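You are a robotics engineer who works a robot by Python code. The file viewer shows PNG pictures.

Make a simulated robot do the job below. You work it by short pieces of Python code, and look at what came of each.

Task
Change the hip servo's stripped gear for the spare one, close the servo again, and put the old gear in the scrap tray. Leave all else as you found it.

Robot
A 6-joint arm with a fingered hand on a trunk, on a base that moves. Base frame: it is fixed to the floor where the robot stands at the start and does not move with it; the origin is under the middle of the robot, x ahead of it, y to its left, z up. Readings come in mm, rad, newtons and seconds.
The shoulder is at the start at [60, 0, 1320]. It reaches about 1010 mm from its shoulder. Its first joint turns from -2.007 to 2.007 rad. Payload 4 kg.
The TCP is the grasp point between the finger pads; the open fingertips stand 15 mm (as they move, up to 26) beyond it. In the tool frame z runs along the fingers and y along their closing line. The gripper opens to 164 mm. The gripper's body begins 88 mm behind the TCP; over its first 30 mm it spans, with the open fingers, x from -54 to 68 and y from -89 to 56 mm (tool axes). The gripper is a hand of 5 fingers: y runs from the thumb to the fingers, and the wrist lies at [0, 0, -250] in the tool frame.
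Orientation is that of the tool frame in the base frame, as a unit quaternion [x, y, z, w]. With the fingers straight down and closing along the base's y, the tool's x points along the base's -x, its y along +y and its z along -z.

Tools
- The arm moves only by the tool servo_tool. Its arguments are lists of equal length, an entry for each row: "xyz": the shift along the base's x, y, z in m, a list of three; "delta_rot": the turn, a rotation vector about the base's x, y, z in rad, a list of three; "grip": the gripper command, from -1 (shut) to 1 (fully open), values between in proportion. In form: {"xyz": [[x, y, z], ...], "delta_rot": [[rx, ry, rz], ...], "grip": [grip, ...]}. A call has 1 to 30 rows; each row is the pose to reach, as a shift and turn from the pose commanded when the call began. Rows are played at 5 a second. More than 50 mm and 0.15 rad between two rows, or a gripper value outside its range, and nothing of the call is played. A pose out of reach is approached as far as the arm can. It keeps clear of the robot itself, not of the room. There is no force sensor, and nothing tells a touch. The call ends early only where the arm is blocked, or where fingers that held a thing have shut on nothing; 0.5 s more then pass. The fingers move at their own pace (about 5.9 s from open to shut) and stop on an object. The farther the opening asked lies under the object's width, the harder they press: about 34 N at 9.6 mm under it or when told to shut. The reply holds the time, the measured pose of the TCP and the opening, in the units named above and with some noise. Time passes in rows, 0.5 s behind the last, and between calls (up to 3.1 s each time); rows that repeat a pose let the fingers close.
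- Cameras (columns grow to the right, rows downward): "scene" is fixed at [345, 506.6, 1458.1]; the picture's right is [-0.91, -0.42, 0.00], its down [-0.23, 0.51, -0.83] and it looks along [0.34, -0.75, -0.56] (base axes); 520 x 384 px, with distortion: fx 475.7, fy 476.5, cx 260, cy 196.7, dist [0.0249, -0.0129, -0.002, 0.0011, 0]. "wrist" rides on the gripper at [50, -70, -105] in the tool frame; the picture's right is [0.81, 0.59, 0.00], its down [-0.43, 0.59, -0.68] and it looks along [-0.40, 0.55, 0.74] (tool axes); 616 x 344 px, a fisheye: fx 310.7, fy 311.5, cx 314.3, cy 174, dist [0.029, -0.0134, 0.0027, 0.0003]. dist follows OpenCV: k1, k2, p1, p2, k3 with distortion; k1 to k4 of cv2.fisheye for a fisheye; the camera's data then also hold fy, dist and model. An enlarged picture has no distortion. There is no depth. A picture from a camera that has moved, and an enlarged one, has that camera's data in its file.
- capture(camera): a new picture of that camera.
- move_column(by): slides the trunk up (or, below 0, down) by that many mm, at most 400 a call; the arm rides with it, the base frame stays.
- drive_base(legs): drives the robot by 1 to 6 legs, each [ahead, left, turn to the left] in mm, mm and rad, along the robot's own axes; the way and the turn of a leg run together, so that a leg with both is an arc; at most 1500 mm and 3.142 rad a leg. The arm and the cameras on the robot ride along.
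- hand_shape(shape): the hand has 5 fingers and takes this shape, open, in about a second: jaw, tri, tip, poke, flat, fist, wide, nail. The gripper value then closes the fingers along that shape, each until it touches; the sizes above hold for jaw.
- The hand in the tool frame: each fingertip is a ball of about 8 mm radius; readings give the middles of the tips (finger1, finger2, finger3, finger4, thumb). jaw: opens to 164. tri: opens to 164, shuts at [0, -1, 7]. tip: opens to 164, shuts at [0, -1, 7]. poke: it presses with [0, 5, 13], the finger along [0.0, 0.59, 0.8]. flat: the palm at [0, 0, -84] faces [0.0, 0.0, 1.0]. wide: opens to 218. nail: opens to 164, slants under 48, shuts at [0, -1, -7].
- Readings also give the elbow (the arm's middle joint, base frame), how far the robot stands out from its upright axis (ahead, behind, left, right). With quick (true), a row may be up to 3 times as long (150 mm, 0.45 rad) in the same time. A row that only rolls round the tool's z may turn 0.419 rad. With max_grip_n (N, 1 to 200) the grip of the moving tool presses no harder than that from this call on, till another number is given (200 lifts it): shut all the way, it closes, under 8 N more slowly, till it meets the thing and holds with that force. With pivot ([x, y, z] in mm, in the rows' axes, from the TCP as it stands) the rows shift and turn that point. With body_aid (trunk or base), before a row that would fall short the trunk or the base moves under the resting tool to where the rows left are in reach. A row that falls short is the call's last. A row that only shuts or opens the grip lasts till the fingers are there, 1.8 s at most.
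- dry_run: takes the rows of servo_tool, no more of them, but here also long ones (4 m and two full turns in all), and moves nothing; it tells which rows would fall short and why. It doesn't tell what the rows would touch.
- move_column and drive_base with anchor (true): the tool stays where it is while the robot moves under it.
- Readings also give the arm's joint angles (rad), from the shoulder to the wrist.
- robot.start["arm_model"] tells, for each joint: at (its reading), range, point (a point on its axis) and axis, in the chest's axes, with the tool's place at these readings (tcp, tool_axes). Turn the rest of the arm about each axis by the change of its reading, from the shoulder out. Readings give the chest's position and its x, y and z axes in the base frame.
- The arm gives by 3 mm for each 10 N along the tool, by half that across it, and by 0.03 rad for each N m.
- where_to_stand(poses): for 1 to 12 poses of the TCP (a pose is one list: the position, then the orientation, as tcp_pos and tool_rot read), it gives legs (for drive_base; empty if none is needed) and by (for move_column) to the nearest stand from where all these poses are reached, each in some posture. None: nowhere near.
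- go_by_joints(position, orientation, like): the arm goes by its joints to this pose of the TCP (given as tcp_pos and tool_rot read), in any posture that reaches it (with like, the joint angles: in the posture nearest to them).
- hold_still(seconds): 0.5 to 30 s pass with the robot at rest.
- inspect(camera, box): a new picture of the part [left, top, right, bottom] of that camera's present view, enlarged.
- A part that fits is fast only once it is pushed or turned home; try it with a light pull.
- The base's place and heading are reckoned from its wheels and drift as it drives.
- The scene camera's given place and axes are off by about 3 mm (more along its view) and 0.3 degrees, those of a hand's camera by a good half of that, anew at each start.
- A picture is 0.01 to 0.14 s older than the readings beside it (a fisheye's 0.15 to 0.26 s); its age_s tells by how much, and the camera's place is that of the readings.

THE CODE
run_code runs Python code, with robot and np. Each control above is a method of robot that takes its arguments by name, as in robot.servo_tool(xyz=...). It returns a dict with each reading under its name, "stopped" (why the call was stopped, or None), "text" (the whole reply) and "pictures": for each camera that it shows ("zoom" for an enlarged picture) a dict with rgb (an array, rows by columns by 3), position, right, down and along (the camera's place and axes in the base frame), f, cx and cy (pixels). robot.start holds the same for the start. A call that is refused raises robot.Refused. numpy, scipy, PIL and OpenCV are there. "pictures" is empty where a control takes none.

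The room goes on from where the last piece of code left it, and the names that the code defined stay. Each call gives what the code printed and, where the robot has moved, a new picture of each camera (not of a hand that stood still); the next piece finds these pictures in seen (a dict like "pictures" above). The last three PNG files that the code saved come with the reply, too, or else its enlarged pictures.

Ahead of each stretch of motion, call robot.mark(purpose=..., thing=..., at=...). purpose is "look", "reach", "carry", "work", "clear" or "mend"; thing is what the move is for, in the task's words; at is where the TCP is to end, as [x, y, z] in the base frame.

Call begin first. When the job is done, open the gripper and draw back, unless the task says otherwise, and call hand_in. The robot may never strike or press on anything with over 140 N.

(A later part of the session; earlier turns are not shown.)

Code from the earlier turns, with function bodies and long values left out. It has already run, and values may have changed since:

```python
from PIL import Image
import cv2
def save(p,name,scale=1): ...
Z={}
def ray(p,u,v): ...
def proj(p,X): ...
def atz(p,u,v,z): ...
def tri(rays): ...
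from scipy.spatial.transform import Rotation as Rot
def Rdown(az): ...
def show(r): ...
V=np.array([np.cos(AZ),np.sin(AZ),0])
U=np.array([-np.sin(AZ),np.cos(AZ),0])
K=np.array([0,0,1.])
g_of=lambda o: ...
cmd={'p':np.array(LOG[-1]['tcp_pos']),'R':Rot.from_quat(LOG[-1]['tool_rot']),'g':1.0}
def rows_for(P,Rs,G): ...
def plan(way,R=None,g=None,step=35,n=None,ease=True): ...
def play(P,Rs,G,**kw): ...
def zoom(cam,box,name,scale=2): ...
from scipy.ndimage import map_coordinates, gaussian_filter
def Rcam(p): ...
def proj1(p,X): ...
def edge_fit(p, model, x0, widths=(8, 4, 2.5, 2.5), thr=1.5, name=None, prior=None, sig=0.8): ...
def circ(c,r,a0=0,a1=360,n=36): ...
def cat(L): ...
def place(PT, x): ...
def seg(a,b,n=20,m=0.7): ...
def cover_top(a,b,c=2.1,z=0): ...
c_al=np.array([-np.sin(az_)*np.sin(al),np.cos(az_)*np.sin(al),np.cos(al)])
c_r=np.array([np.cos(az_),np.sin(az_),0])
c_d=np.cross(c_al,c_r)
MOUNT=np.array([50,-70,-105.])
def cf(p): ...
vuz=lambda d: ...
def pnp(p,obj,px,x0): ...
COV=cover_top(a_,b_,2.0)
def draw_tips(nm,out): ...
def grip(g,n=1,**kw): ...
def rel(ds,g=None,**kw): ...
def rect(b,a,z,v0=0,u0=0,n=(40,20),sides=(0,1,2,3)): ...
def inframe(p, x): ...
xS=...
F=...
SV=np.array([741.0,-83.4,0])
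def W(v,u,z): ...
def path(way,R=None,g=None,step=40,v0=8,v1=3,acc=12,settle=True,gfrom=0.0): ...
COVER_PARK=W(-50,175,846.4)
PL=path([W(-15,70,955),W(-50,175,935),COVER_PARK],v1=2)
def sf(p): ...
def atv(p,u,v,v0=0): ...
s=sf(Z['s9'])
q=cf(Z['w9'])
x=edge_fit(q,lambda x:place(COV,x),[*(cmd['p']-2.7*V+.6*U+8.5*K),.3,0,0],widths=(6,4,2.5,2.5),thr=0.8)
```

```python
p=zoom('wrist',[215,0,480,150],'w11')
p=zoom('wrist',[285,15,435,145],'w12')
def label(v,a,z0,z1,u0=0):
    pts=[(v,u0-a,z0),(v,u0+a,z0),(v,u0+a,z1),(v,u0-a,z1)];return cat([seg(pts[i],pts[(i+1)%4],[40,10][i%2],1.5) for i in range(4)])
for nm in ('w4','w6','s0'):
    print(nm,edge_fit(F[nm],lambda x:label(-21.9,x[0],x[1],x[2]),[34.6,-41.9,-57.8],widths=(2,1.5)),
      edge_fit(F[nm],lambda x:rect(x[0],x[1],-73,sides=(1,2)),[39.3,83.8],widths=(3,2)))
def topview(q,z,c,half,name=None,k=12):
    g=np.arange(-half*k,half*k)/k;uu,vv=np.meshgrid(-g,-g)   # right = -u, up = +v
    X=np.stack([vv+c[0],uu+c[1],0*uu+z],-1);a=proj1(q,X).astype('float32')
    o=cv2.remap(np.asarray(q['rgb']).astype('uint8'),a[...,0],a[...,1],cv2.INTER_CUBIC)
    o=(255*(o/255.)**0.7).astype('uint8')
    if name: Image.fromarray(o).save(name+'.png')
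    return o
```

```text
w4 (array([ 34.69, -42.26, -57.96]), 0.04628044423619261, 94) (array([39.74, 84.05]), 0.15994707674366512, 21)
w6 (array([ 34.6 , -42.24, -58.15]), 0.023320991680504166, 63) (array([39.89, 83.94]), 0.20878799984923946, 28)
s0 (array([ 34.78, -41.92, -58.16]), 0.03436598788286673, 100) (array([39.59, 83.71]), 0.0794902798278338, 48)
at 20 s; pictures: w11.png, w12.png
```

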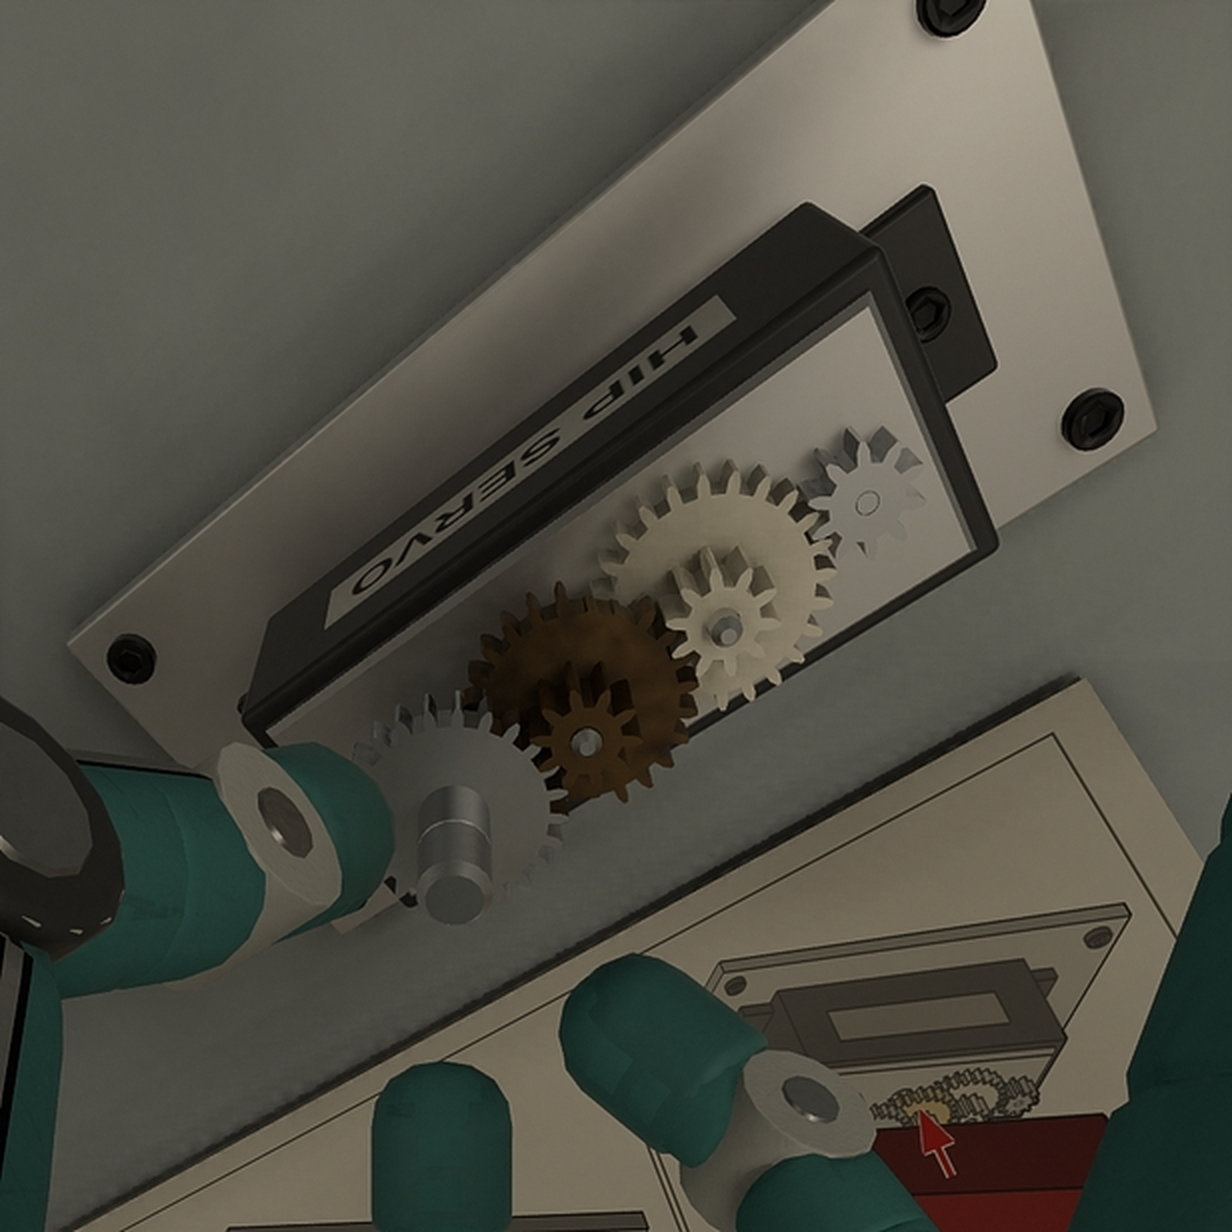

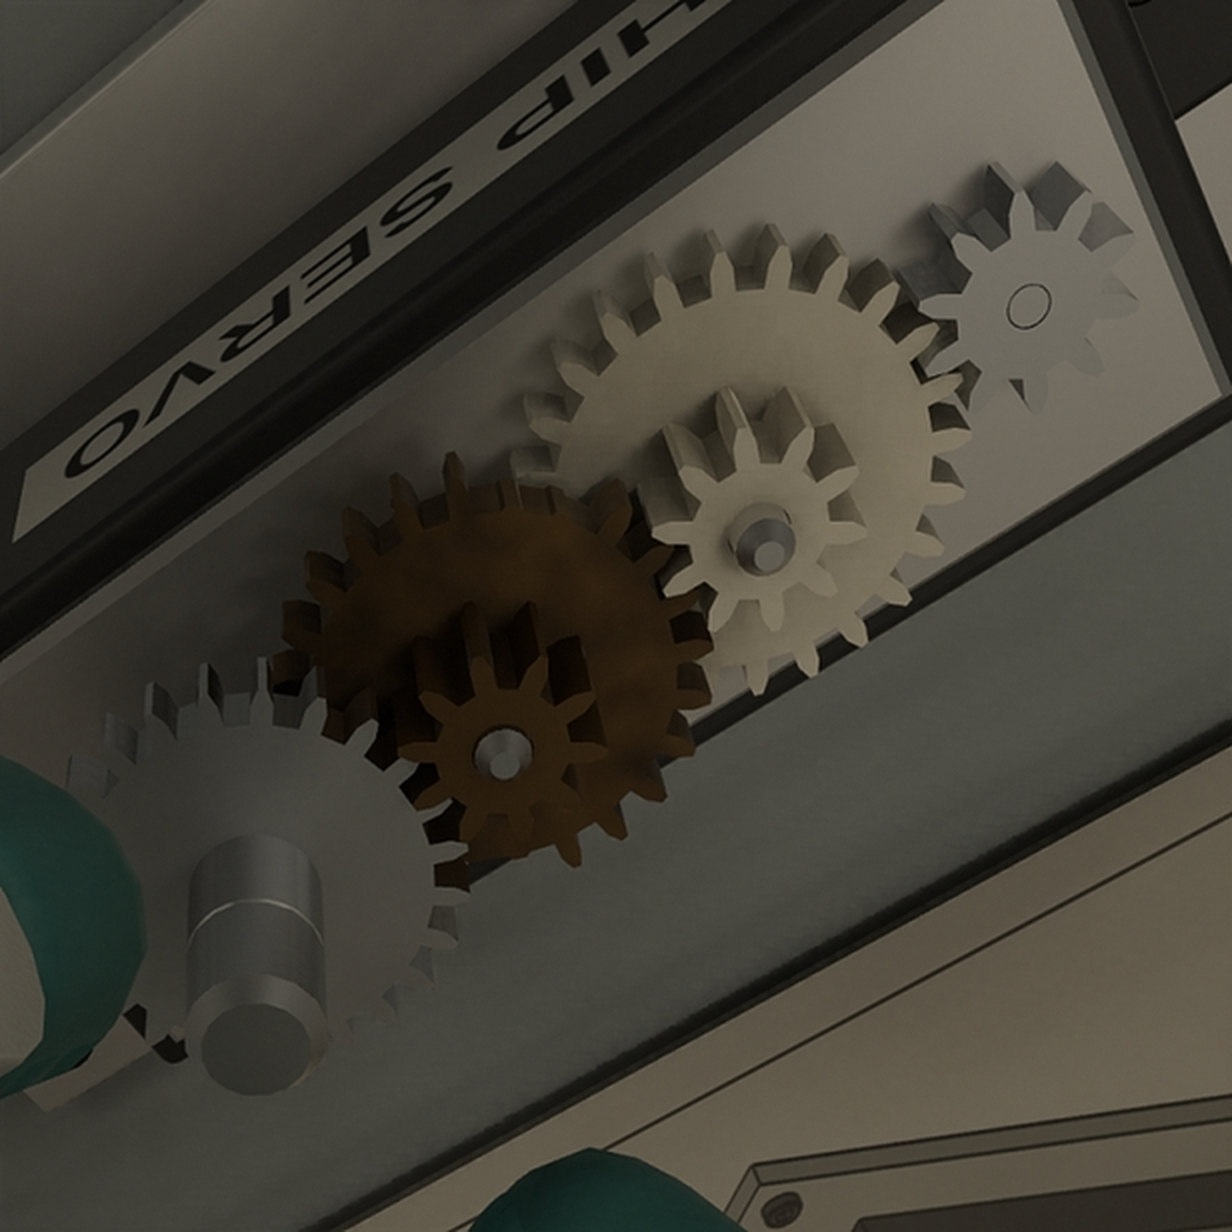

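```python
SERVO0=cat([label(-21.9,34.65,-42.2,-58.1),seg((-21.83,-49,-73),(-21.83,49,-73),30),rect(39.75,83.95,-73,sides=(1,2,3))])
q=cf(Z['w11'])
x=edge_fit(q,lambda x:place(SERVO0,x),[741.5,-82.7,900.2,.3,0,0.05],widths=(4,2.5,1.5,1.5),prior=lambda x:[(x[3]-.3)*3,x[4]*3],name='a');print(x)
F['w11']=inframe(q,x[0]);F['w12']=inframe(cf(Z['w12']),x[0]);x11=x[0]
s=sf(Z['s9']);s10=sf(Z['s10'])
for n,(a,b) in {'motor top':((280,494),(1029,306)),'white pin tip':((398,319),(769,556)),'brass pin tip':((515,188),(504,764))}.items(): print(n,*tri([ray(s,*a),ray(F['w12'],*b)]),atv(F['w12'],*b))
print('shaft',*tri([ray(s10,478,302),ray(F['w12'],256,1049)]),atv(F['w12'],256,1049))
for z in (-29,-29.5): print([atz(F['w11'],*a,z) for a in [(865,307),(971,551),(276,738)]])
o=np.vstack([np.hstack([topview(F['w12'],-14.3,(0,16.3),20),topview(F['w12'],-22.8,(0,16.3),20)]),np.hstack([topview(F['w12'],-6.6,(0,-5),20),topview(F['w12'],-8.5,(0,-26.2),20)])])
Image.fromarray(o).save('b.png')
```

```text
(array([741.83, -82.64, 898.79,   0.04,  -0.08,   0.07]), 0.05478020258594829, 143)
motor top [  0.18  37.55 -21.32] [np.float64(0.11859650207907668), np.float64(0.11859650207910682)] [  0.    37.54 -20.65]
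white pin tip [-0.19 16.25 -9.57] [np.float64(0.03029893170520671), np.float64(0.030298931705234948)] [ 0.   16.25 -9.91]
brass pin tip [-0.42 -4.79 -3.85] [np.float64(0.0594523365492658), np.float64(0.059452336549279575)] [ 0.   -5.01 -4.81]
shaft [ -0.51 -26.01  12.22] [np.float64(0.11050663765622842), np.float64(0.1105066376562313)] [  0.   -26.24  11.5 ]
[array([-17.44,  46.69, -29.  ]), array([ 17.65,  47.12, -29.  ]), array([-17.02, -46.78, -29.  ])]
[array([-17.28,  46.76, -29.5 ]), array([ 17.91,  47.19, -29.5 ]), array([-16.86, -46.99, -29.5 ])]
at 20 s; pictures: a.png, b.png
```

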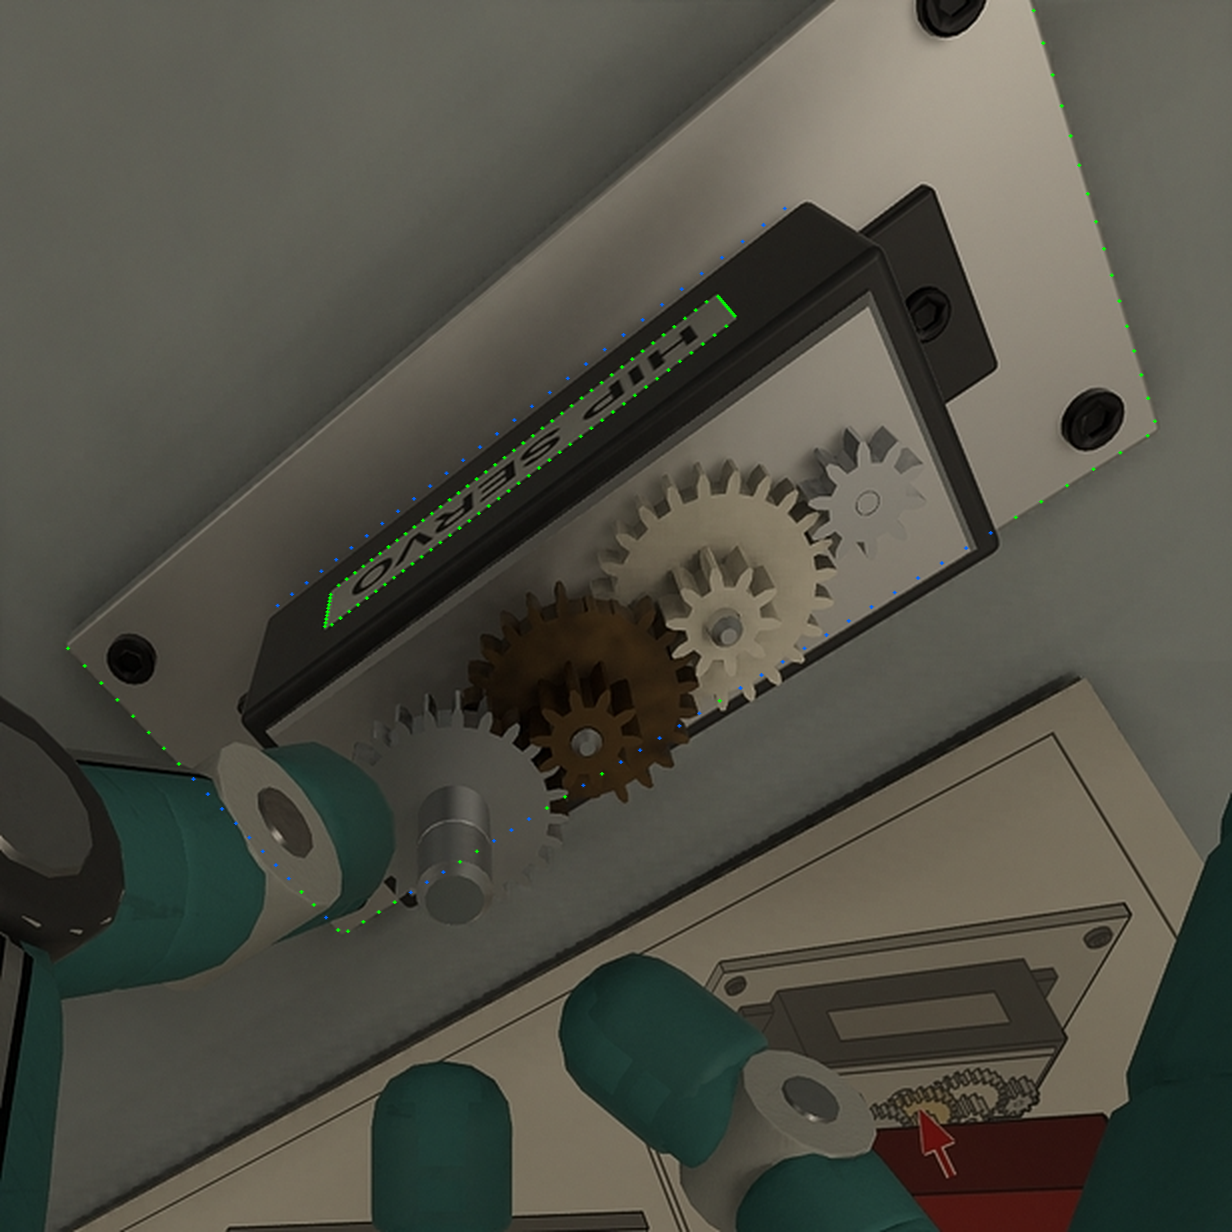

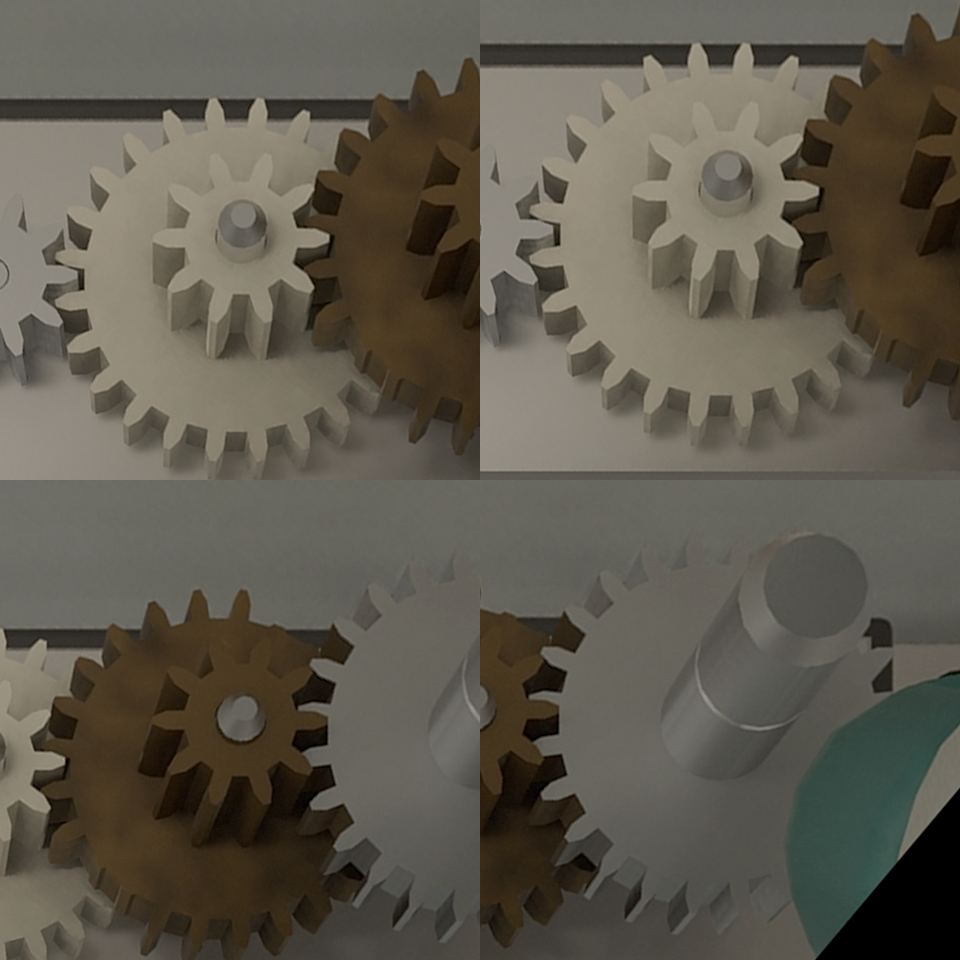

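```python
from scipy.optimize import minimize
def teeth(N,z,ph,rr,rt,w0=0.85,w1=0.75,w2=0.28,dp=1.25):
    rp=rt-dp;L=[]
    for sg in (1,-1):
        L+=[seg((rr,sg*w0,z),(rp,sg*w1,z),2,0.45),seg((rp,sg*w1,z),(rt,sg*w2,z),2,0.35)]
    L+=[(np.array([[rt,0,z]]),np.array([[0,1.,0]]))]
    a=np.pi/N;L+=[(np.array([[rr*np.cos(a),rr*np.sin(a),z]]),np.array([[-np.sin(a),np.cos(a),0]]))]
    P,T=cat(L);ang=np.radians(ph+90)+np.arange(N)*2*np.pi/N      # ph=0: a tooth points along +u
    M=Rot.from_rotvec(ang[:,None]*K).as_matrix()
    return np.einsum('nij,kj->nki',M,P).reshape(-1,3),np.einsum('nij,kj->nki',M,T).reshape(-1,3)
def put(PT,x):
    R=Rot.from_rotvec(np.radians([x[3],x[4],0]))*Rot.from_rotvec([0,0,np.radians(x[5])]);return R.apply(PT[0])+np.array(x[:3]),R.apply(PT[1])
def bright(p):
    q=dict(p);q['rgb']=255*(np.asarray(p['rgb'],float)/255)**0.7;return q
q=F['w12']
xw=edge_fit(q,lambda x:put(teeth(24,0,x[2],*x[3:]),[x[0],x[1],-22.8,0,0,0]),[0.2,16.3,7,13.3,16.3,.85,.75,.28],widths=(3,2,1.5),name='a');print(xw)
xp=edge_fit(q,lambda x:put(teeth(10,0,x[2],*x[3:]),[x[0],x[1],-14.3,0,0,0]),[0.2,16.3,0,4.6,7.4,.85,.75,.28],widths=(3,2,1.5),name='b');print(xp)
print(edge_fit(s,lambda x:put(teeth(24,0,x[2],*x[3:]),[x[0],x[1],-22.8,0,0,0]),[0,16.5,7,13.3,16.3,.85,.75,.28],widths=(2,1.5,1.5),sig=0.6))
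print(edge_fit(s,lambda x:put(teeth(10,0,x[2],*x[3:]),[x[0],x[1],-14.3,0,0,0]),[-.2,16.4,0,4.6,7.4,.85,.75,.28],widths=(2,1.5,1.5),sig=0.6))
print('shaft top',edge_fit(q,lambda x:circ([x[0],x[1],11.6],x[2]),[0,-26.2,3.7],widths=(3,2)))
```

```text
(array([ 0.48, 16.25,  7.5 , 13.38, 16.08,  0.79,  0.81,  0.31]), 0.09403786829795338, 184)
(array([ 0.2 , 16.25, -0.03,  4.69,  7.37,  0.79,  0.8 ,  0.31]), 0.0735864171680661, 100)
(array([ 0.46, 16.34,  7.34, 12.74, 16.44,  0.41, -0.03,  0.75]), 0.5433620001593193, 158)
(array([ 0.18, 16.08,  0.03,  4.74,  7.39,  0.84,  0.85,  0.33]), 0.08463242210260391, 95)
shaft top (array([ -0.  , -26.27,   3.72]), 0.13562454898498355, 36)
at 20 s; pictures: a.png, b.png
```

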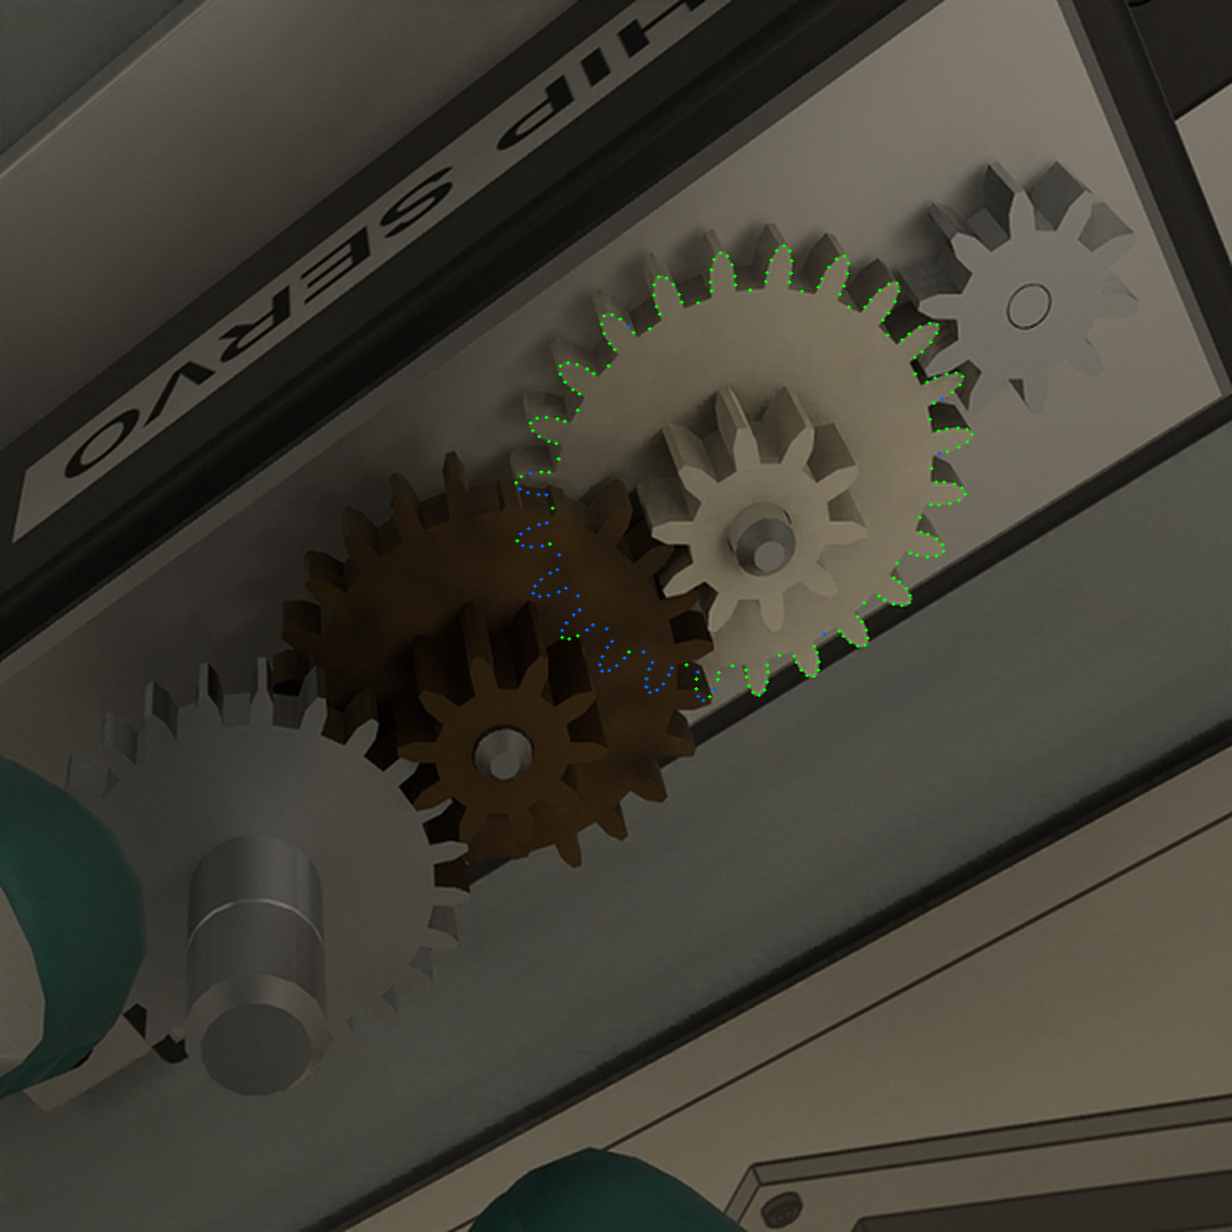

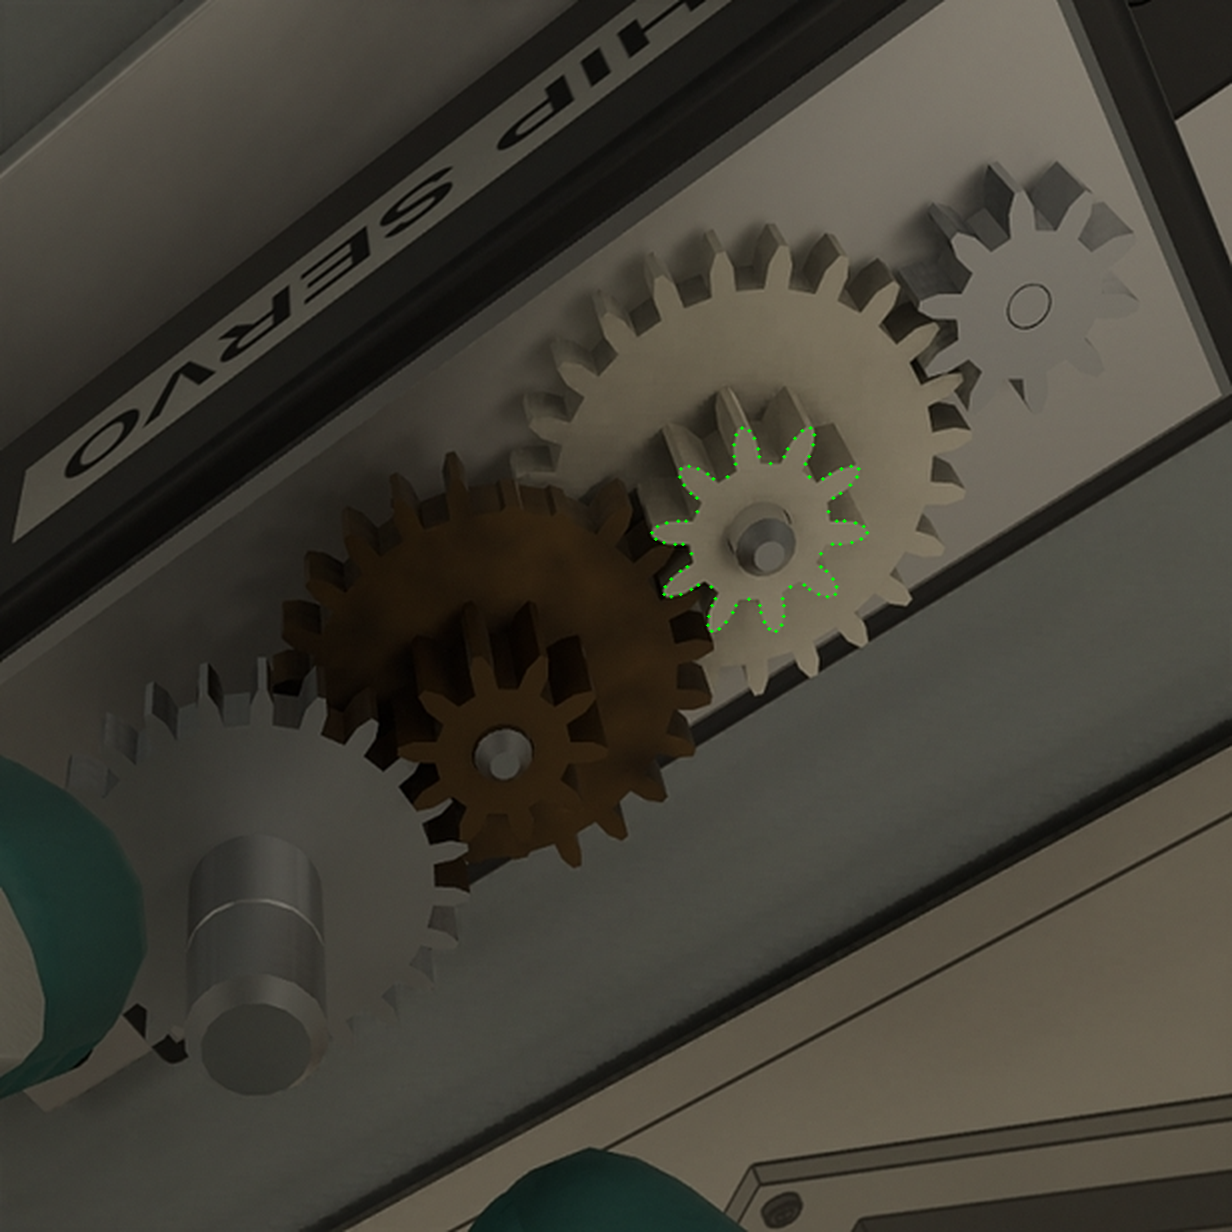

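```python
TW=lambda z,ph=7.5:teeth(24,z,ph,13.42,16.11,.8,.8,.31,1.125)
TP=lambda z,ph=0:teeth(10,z,ph,4.69,7.37,.8,.8,.31,1.125)
def score_fit(p,model,x0,rng,n=600,seed=0,sigs=(2.0,1.0),pen=None):
    rs=np.random.RandomState(seed);x0=np.array(x0,float);rng=np.array(rng,float);best=None
    for sg in sigs:
        im=np.asarray(p['rgb'],float);gx=gaussian_filter(im,(sg,sg,0),order=(0,1,0)).astype('float32');gy=gaussian_filter(im,(sg,sg,0),order=(1,0,0)).astype('float32')
        def sc(y):
            x=x0+y*rng;P,T=model(x);a=proj1(p,P);t=proj1(p,P+.05*T)-a;t/=np.linalg.norm(t,axis=1)[:,None];a=a.astype('float32')
            GX=cv2.remap(gx,a[None,:,0],a[None,:,1],cv2.INTER_LINEAR)[0];GY=cv2.remap(gy,a[None,:,0],a[None,:,1],cv2.INTER_LINEAR)[0]
            gn=np.linalg.norm(-GX*t[:,1:2]+GY*t[:,0:1],axis=1);gt=np.linalg.norm(GX*t[:,0:1]+GY*t[:,1:2],axis=1)
            return -np.mean(np.sqrt(gn+.2)-0.7*np.sqrt(gt+.2))+0.002*np.sum(y**2)
        if best is None:
            Y=np.vstack([0*x0,rs.uniform(-1,1,(n,len(x0)))]);S_=np.array([sc(y) for y in Y]);best=Y[np.argsort(S_)[:4]]
        out=[minimize(sc,y,method='Nelder-Mead',options=dict(initial_simplex=np.vstack([y,y+0.15*np.eye(len(y))]),xatol=5e-3,fatol=1e-4,maxfev=500)) for y in best]
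        out.sort(key=lambda o:o.fun);best=[o.x for o in out[:2]]
    return x0+best[0]*rng,-out[0].fun
def fit(p,model,x0,rng,name=None,prior=None,**kw):
    p=bright(p);x,sc=score_fit(p,model,x0,rng,**kw);o=edge_fit(p,model,x,widths=(1.5,1.2,1.2),name=name,sig=0.7,prior=prior);return o[0],round(o[1],3),o[2],round(sc,2)
for nm,qq in (('wrist',F['w12']),('scene',s10)):
    kw=dict(sigs=(2,1)) if nm=='wrist' else dict(sigs=(1,.7))
    print(nm,'white',fit(qq,lambda x:put(cat([TW(0),TP(x[4])]),[*x[:3],0,0,x[3]]),[0,16.25,-22.3,0,8],[.4,.4,.8,1,.7],**kw))
    print(nm,'brass',fit(qq,lambda x:put(cat([TW(0),TP(x[4])]),[*x[:3],0,0,x[3]]),[0,-5,-15.2,0,8.5],[.4,.4,.8,1,.7],name='a' if nm=='wrist' else None,**kw))
    print(nm,'out',fit(qq,lambda x:put(cat([TW(0),circ([0,0,x[4]],3.72)]),[*x[:3],0,0,x[3]]),[0,-26.25,-8.3,0,20],[.4,.4,.8,1,.7],name='b' if nm=='wrist' else None,**kw))
```

```text
wrist white (array([  0.62,  16.23, -23.13,   0.01,   7.92]), 0.117, 296, np.float64(3.34))
wrist brass (array([  0.65,  -5.21, -16.82,  -0.04,   8.96]), 0.164, 258, np.float64(2.1))
wrist out (array([  0.61, -26.62, -10.32,  -0.05,  20.89]), 0.134, 181, np.float64(2.03))
scene white (array([ -0.1 ,  16.45, -21.82,   0.15,   7.96]), 0.127, 296, np.float64(3.79))
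scene brass (array([  2.22,  -7.24, -18.11,   0.26,   8.98]), 0.205, 266, np.float64(2.17))
scene out (array([  1.27, -27.62, -10.49,   0.03,  20.92]), 0.149, 217, np.float64(2.56))
at 20 s; pictures: a.png, b.png
```

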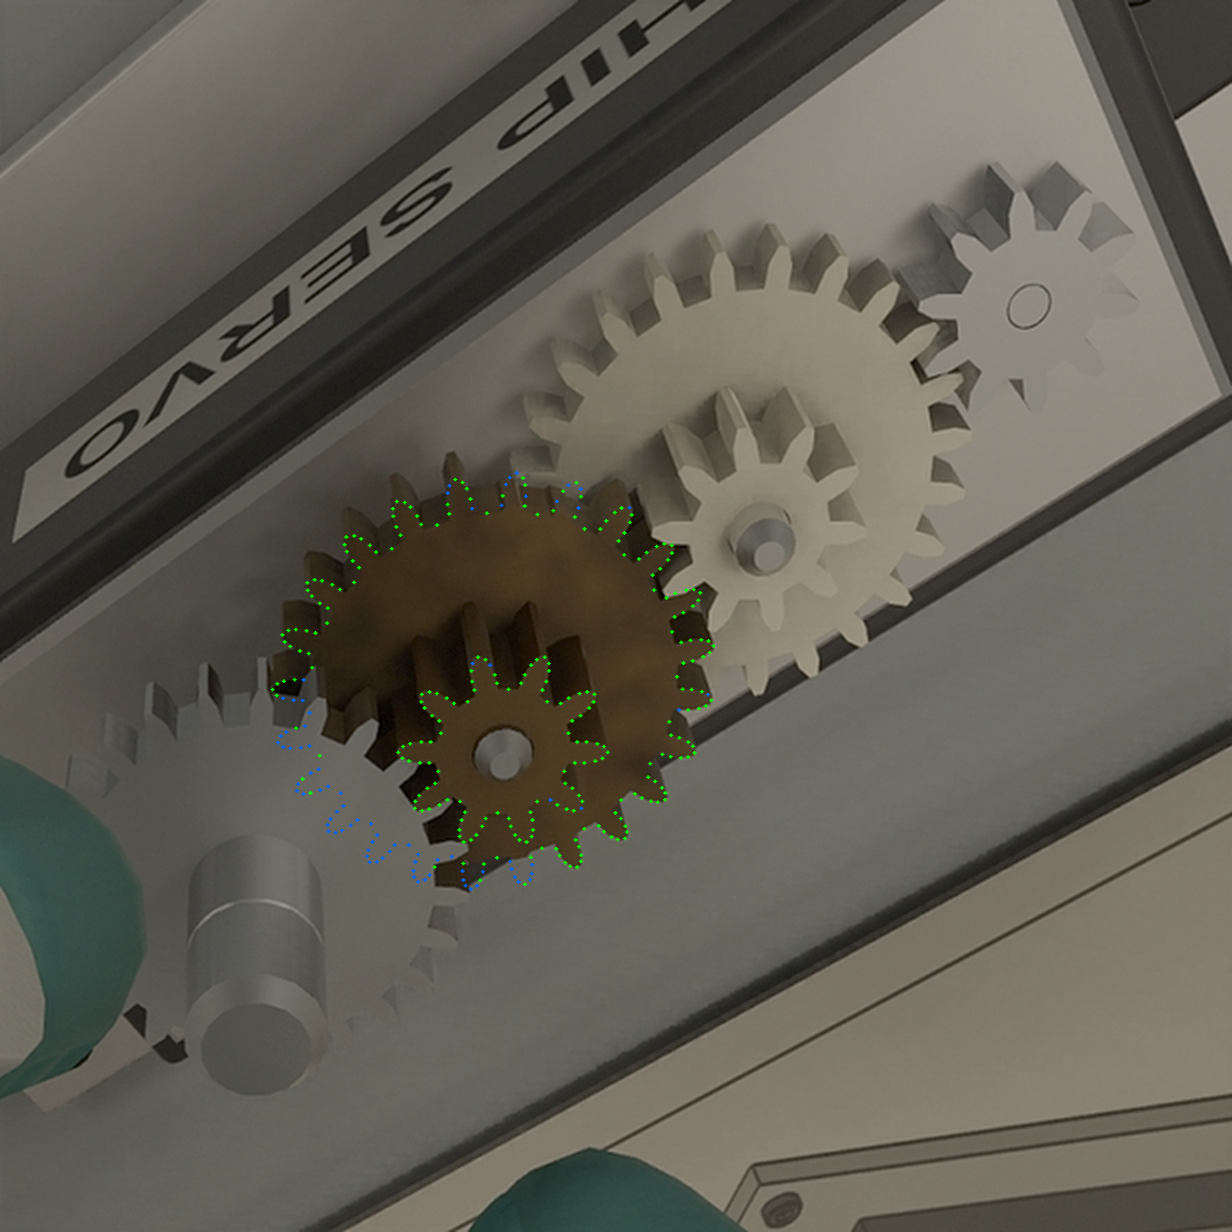

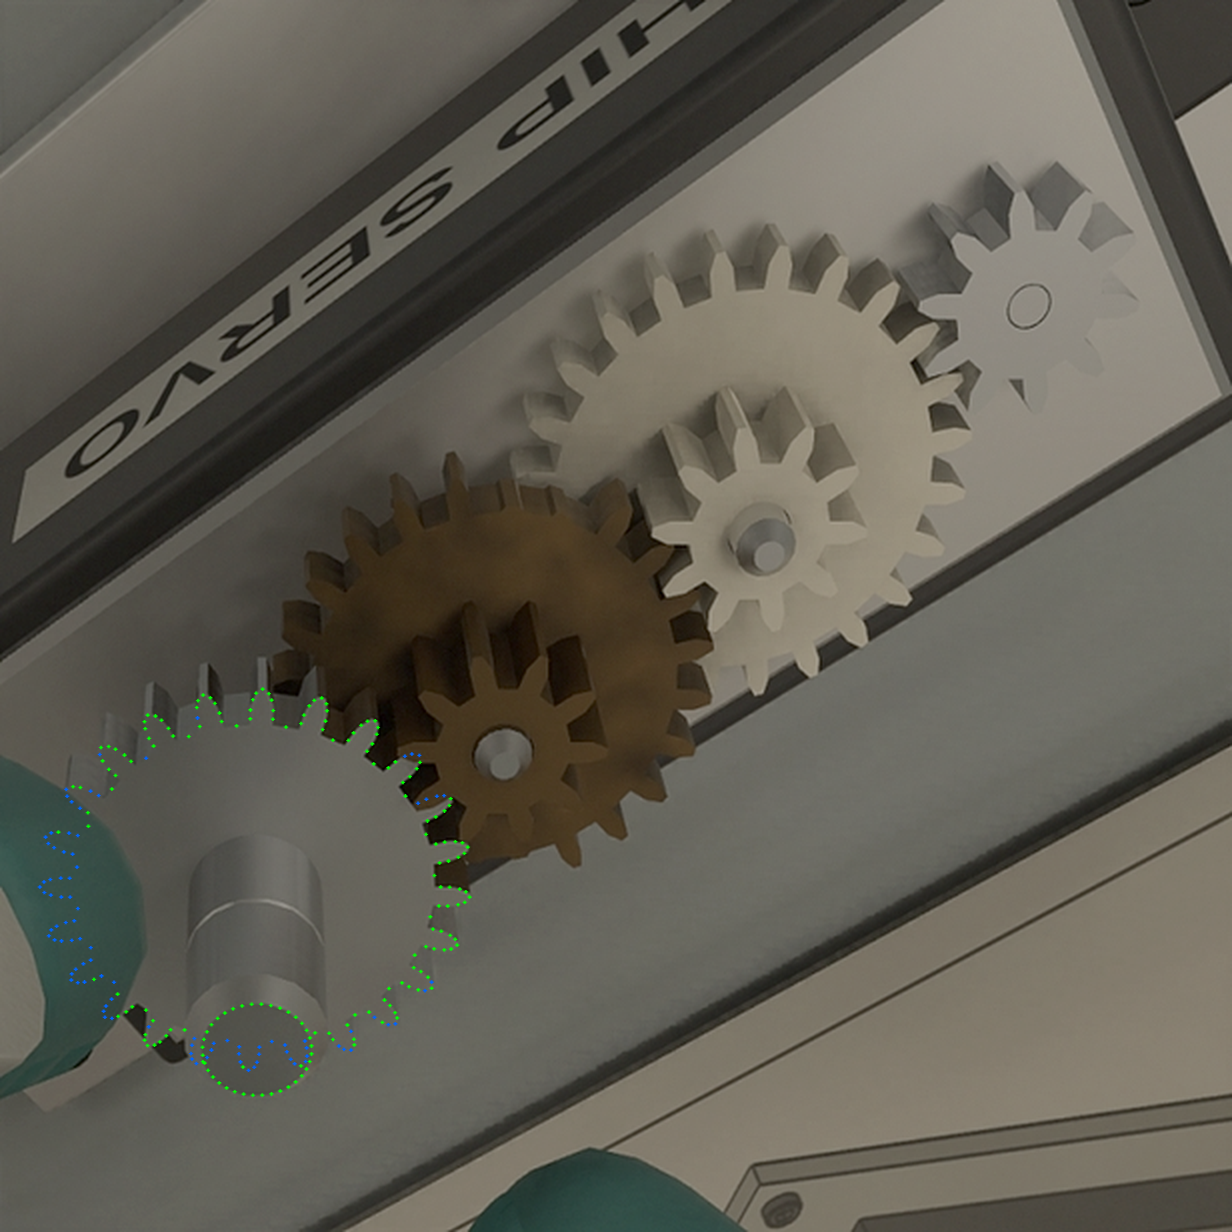

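```python
WHITE=cat([TW(0),TP(7.95)]);BRASS=cat([TW(0),TP(8.97)]);OUT=cat([TW(0),circ([0,0,20.9],3.72,n=48)])
def hf(p):
    # hand frame: origin TCP, axes (tool y, tool x, -tool z) = (v,u,up)
    M=np.array([[0,1,0],[1,0,0],[0,0,-1.]]);q=dict(p);q.update(position=M@MOUNT,right=M@c_r,down=M@c_d,along=M@c_al);return q
TILT=[0.2,0.0]
def gfit(p,M,x0,rng=(1,1,1.5,0.01,0.01,1.5),tw=10,name=None,sigs=(2.5,1.2),**kw):
    t0=np.array(x0[3:5],float)
    return fit(p,lambda x:put(M,x),x0,rng,name=name,prior=lambda x:(x[3:5]-t0)*tw,sigs=sigs,**kw)
h=hf(Z['w12'])
for M,x0 in ((WHITE,[1.2,43.2,-56.3]),(BRASS,[1.2,21.8,-50]),(OUT,[1.2,.4,-43.5])): print(gfit(h,M,x0+TILT+[0],tw=0.3))
robot.mark(purpose='reach',thing="output gear",at=W(1,-25.6,909).tolist())
r=play(*path([W(1,-25.6,909)],g=g_of(20),settle=False,v1=4))
r=grip(-1,max_grip_n=20)
p=zoom('wrist',[275,45,445,215],'w13')
p=zoom('scene',[180,200,250,265],'s13')
```

```text
(array([  1.35,  43.26, -56.44,   0.28,  -0.15,   0.11]), 0.087, 294, np.float64(3.05))
(array([  1.42,  21.8 , -50.18,   0.32,  -0.15,   0.11]), 0.125, 259, np.float64(1.95))
(array([  1.35,   0.4 , -43.57,   0.22,  -0.18,   0.1 ]), 0.12, 191, np.float64(1.9))
t 20.7 stopped None tcp [735.6, -109.4, 910.1] rot [0.768, 0.64, 0.0, -0.001] open 19.5
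 tips [[112.2, -35.7, -9.9], [9.5, 13.8, 6.2], [-10.0, 12.9, 5.3], [-111.5, -35.2, -9.7], [-0.5, -16.2, 6.4]] 
 joints [0.25, 0.836, 0.0, 1.95, -0.002, 0.356, -0.058] base [222.1, 1.6, 0.005] chest [224.1, 1.9, 1318.6]
 cmd [ 737.27 -108.75  909.  ] err [-1.67 -0.65  1.1 ] roterr mrad [1.54 1.28 3.69]
t 22.2 stopped None tcp [735.6, -109.4, 910.1] rot [0.768, 0.64, 0.0, -0.001] open 5.5
 tips [[101.0, -32.3, -1.1], [5.5, 9.0, 6.2], [-6.2, 8.3, 6.3], [-101.2, -33.4, -0.7], [-0.3, -9.1, 5.8]] 
 joints [0.25, 0.836, 0.0, 1.95, -0.002, 0.354, -0.058] base [222.1, 1.6, 0.005] chest [224.1, 1.9, 1318.5]
 cmd [ 737.27 -108.75  909.  ] err [-1.67 -0.65  1.1 ] roterr mrad [1.54 1.28 3.69]
at 22 s; pictures: scene, wrist, w13.png, s13.png
```

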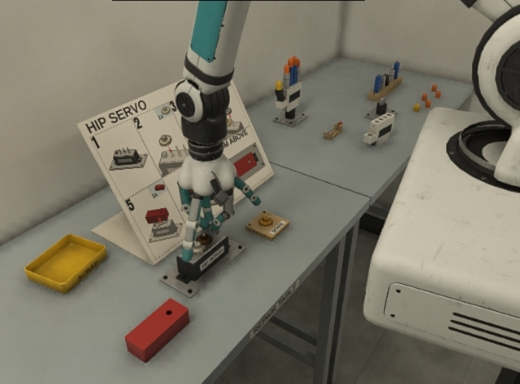

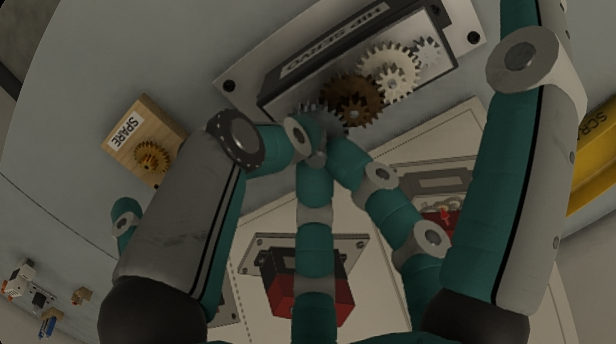

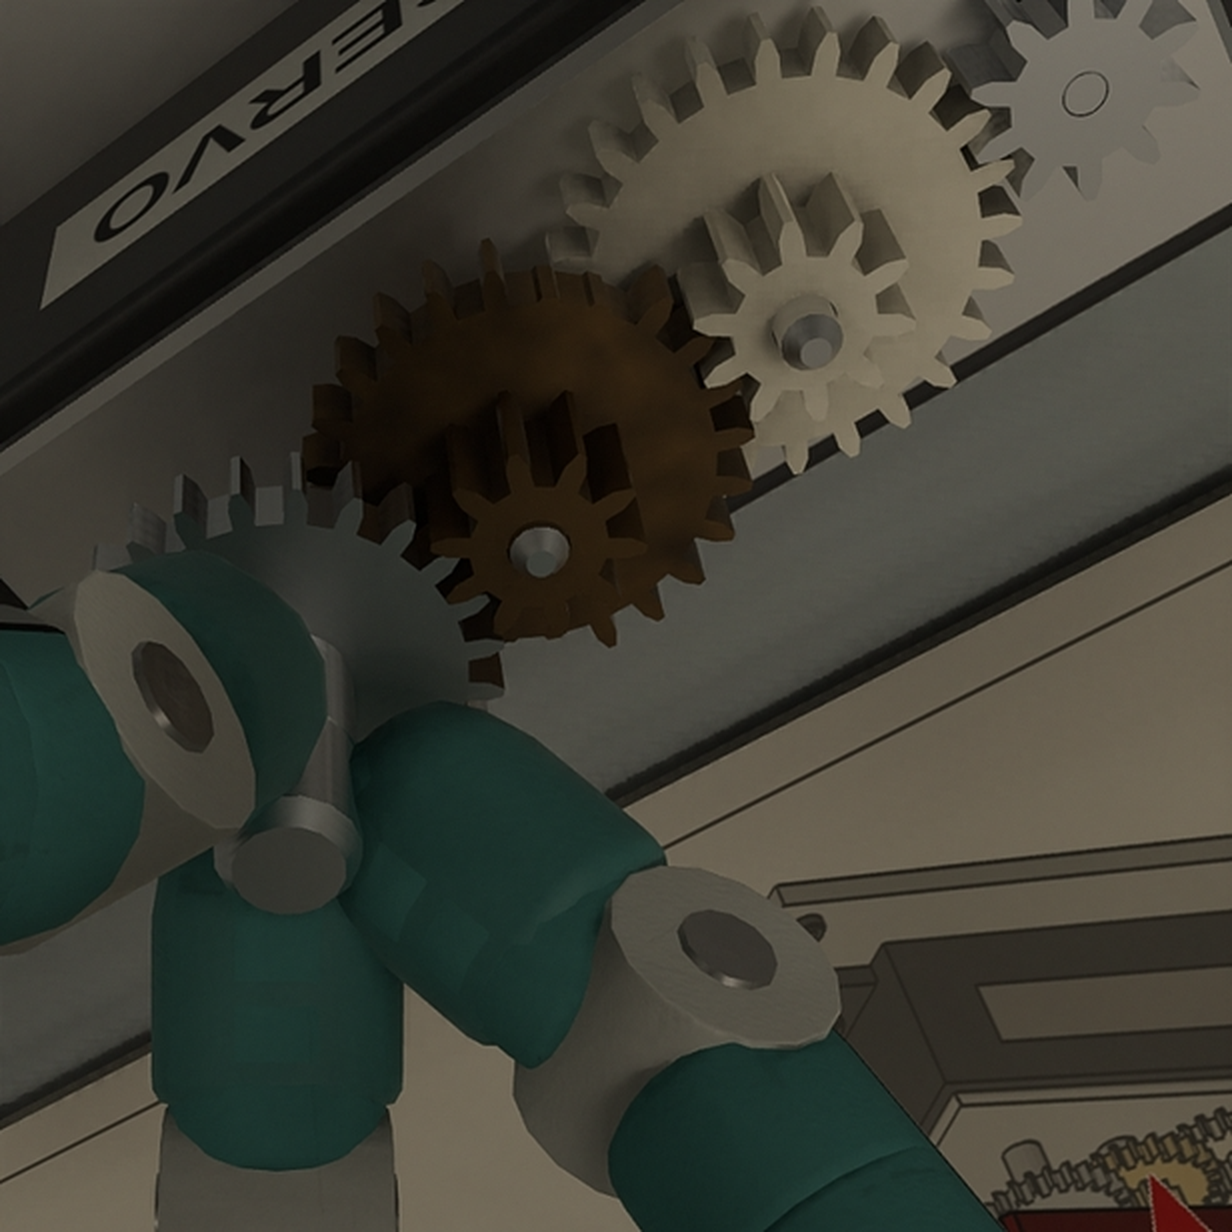

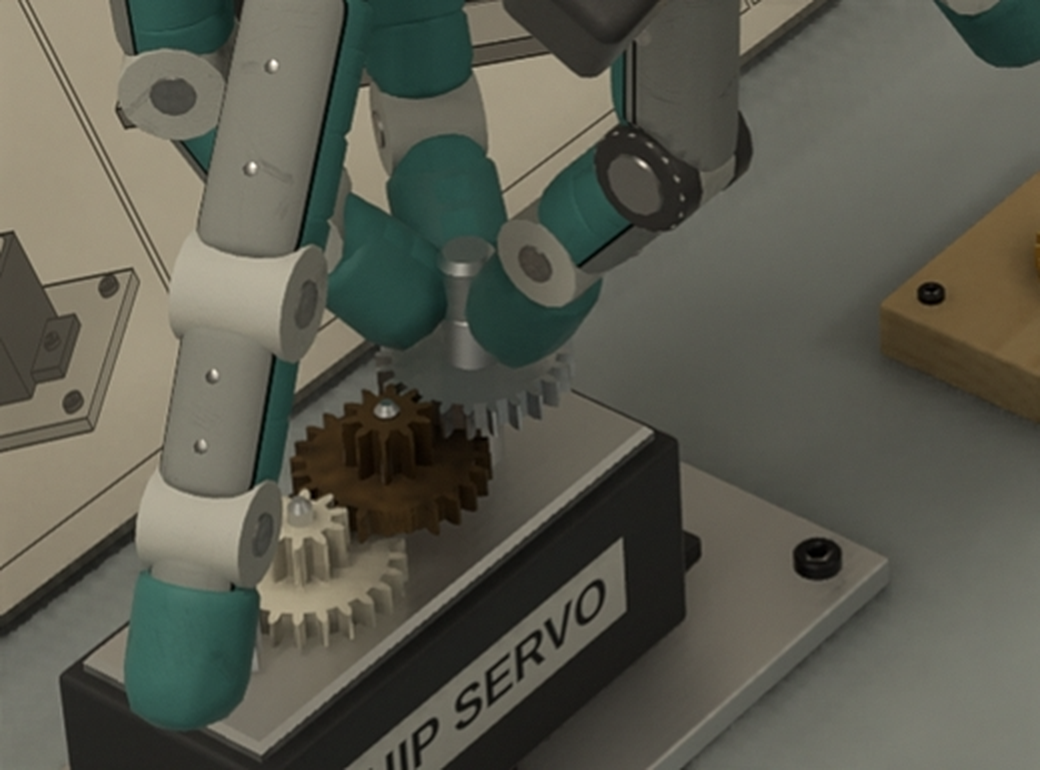

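```python
def sector(PT,a0,a1):
    a=np.degrees(np.arctan2(PT[0][:,1],PT[0][:,0]))%360;m=((a-a0)%360)<=((a1-a0)%360);return PT[0][m],PT[1][m]
OUTH=cat([sector(TW(0),65,190),circ([0,0,20.9],3.72,n=60)])
h=hf(Z['w13']);TILT=[0.27,-0.15]
for M,x0 in ((WHITE,[0.2,43.2,-33.2]),(BRASS,[0.2,21.8,-26.9]),(OUTH,[0.2,.4,-20.3])): print(gfit(h,M,x0+TILT+[0],tw=1,name='a'))
OUT_SEAT_CMD=cmd['p'].copy()
robot.mark(purpose='work',thing="output gear",at=(cmd['p']+[0,0,30]).tolist())
r=rel([[0,0,z] for z in (1.5,4,8,13,19,25,29.9,30)])
p=zoom('wrist',[265,20,435,190],'w14')
p=zoom('scene',[180,195,250,260],'s14')
```

```text
(array([  0.34,  42.78, -30.93,   0.38,  -0.04,   0.13]), 0.11, 298, np.float64(3.06))
(array([  0.39,  21.32, -24.62,   0.39,  -0.09,   0.16]), 0.122, 265, np.float64(1.84))
(array([  0.27,   0.  , -17.1 ,  -0.29,   0.22,  -1.09]), 0.114, 112, np.float64(2.74))
t 24.0 stopped None tcp [735.4, -109.0, 939.8] rot [0.768, 0.64, 0.0, -0.001] open 5.5
 tips [[89.2, -29.2, 5.3], [5.5, 9.0, 6.2], [-6.2, 8.3, 6.3], [-90.1, -28.7, 4.8], [-0.3, -9.1, 5.8]] 
 joints [0.25, 0.759, 0.0, 1.979, -0.002, 0.401, -0.058] base [222.1, 1.6, 0.005] chest [223.9, 2.0, 1318.6]
 cmd [ 737.27 -108.75  939.  ] err [-1.87 -0.25  0.8 ] roterr mrad [1.54 1.28 3.69]
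at 24 s; pictures: scene, wrist, a.png, w14.png, s14.png
```

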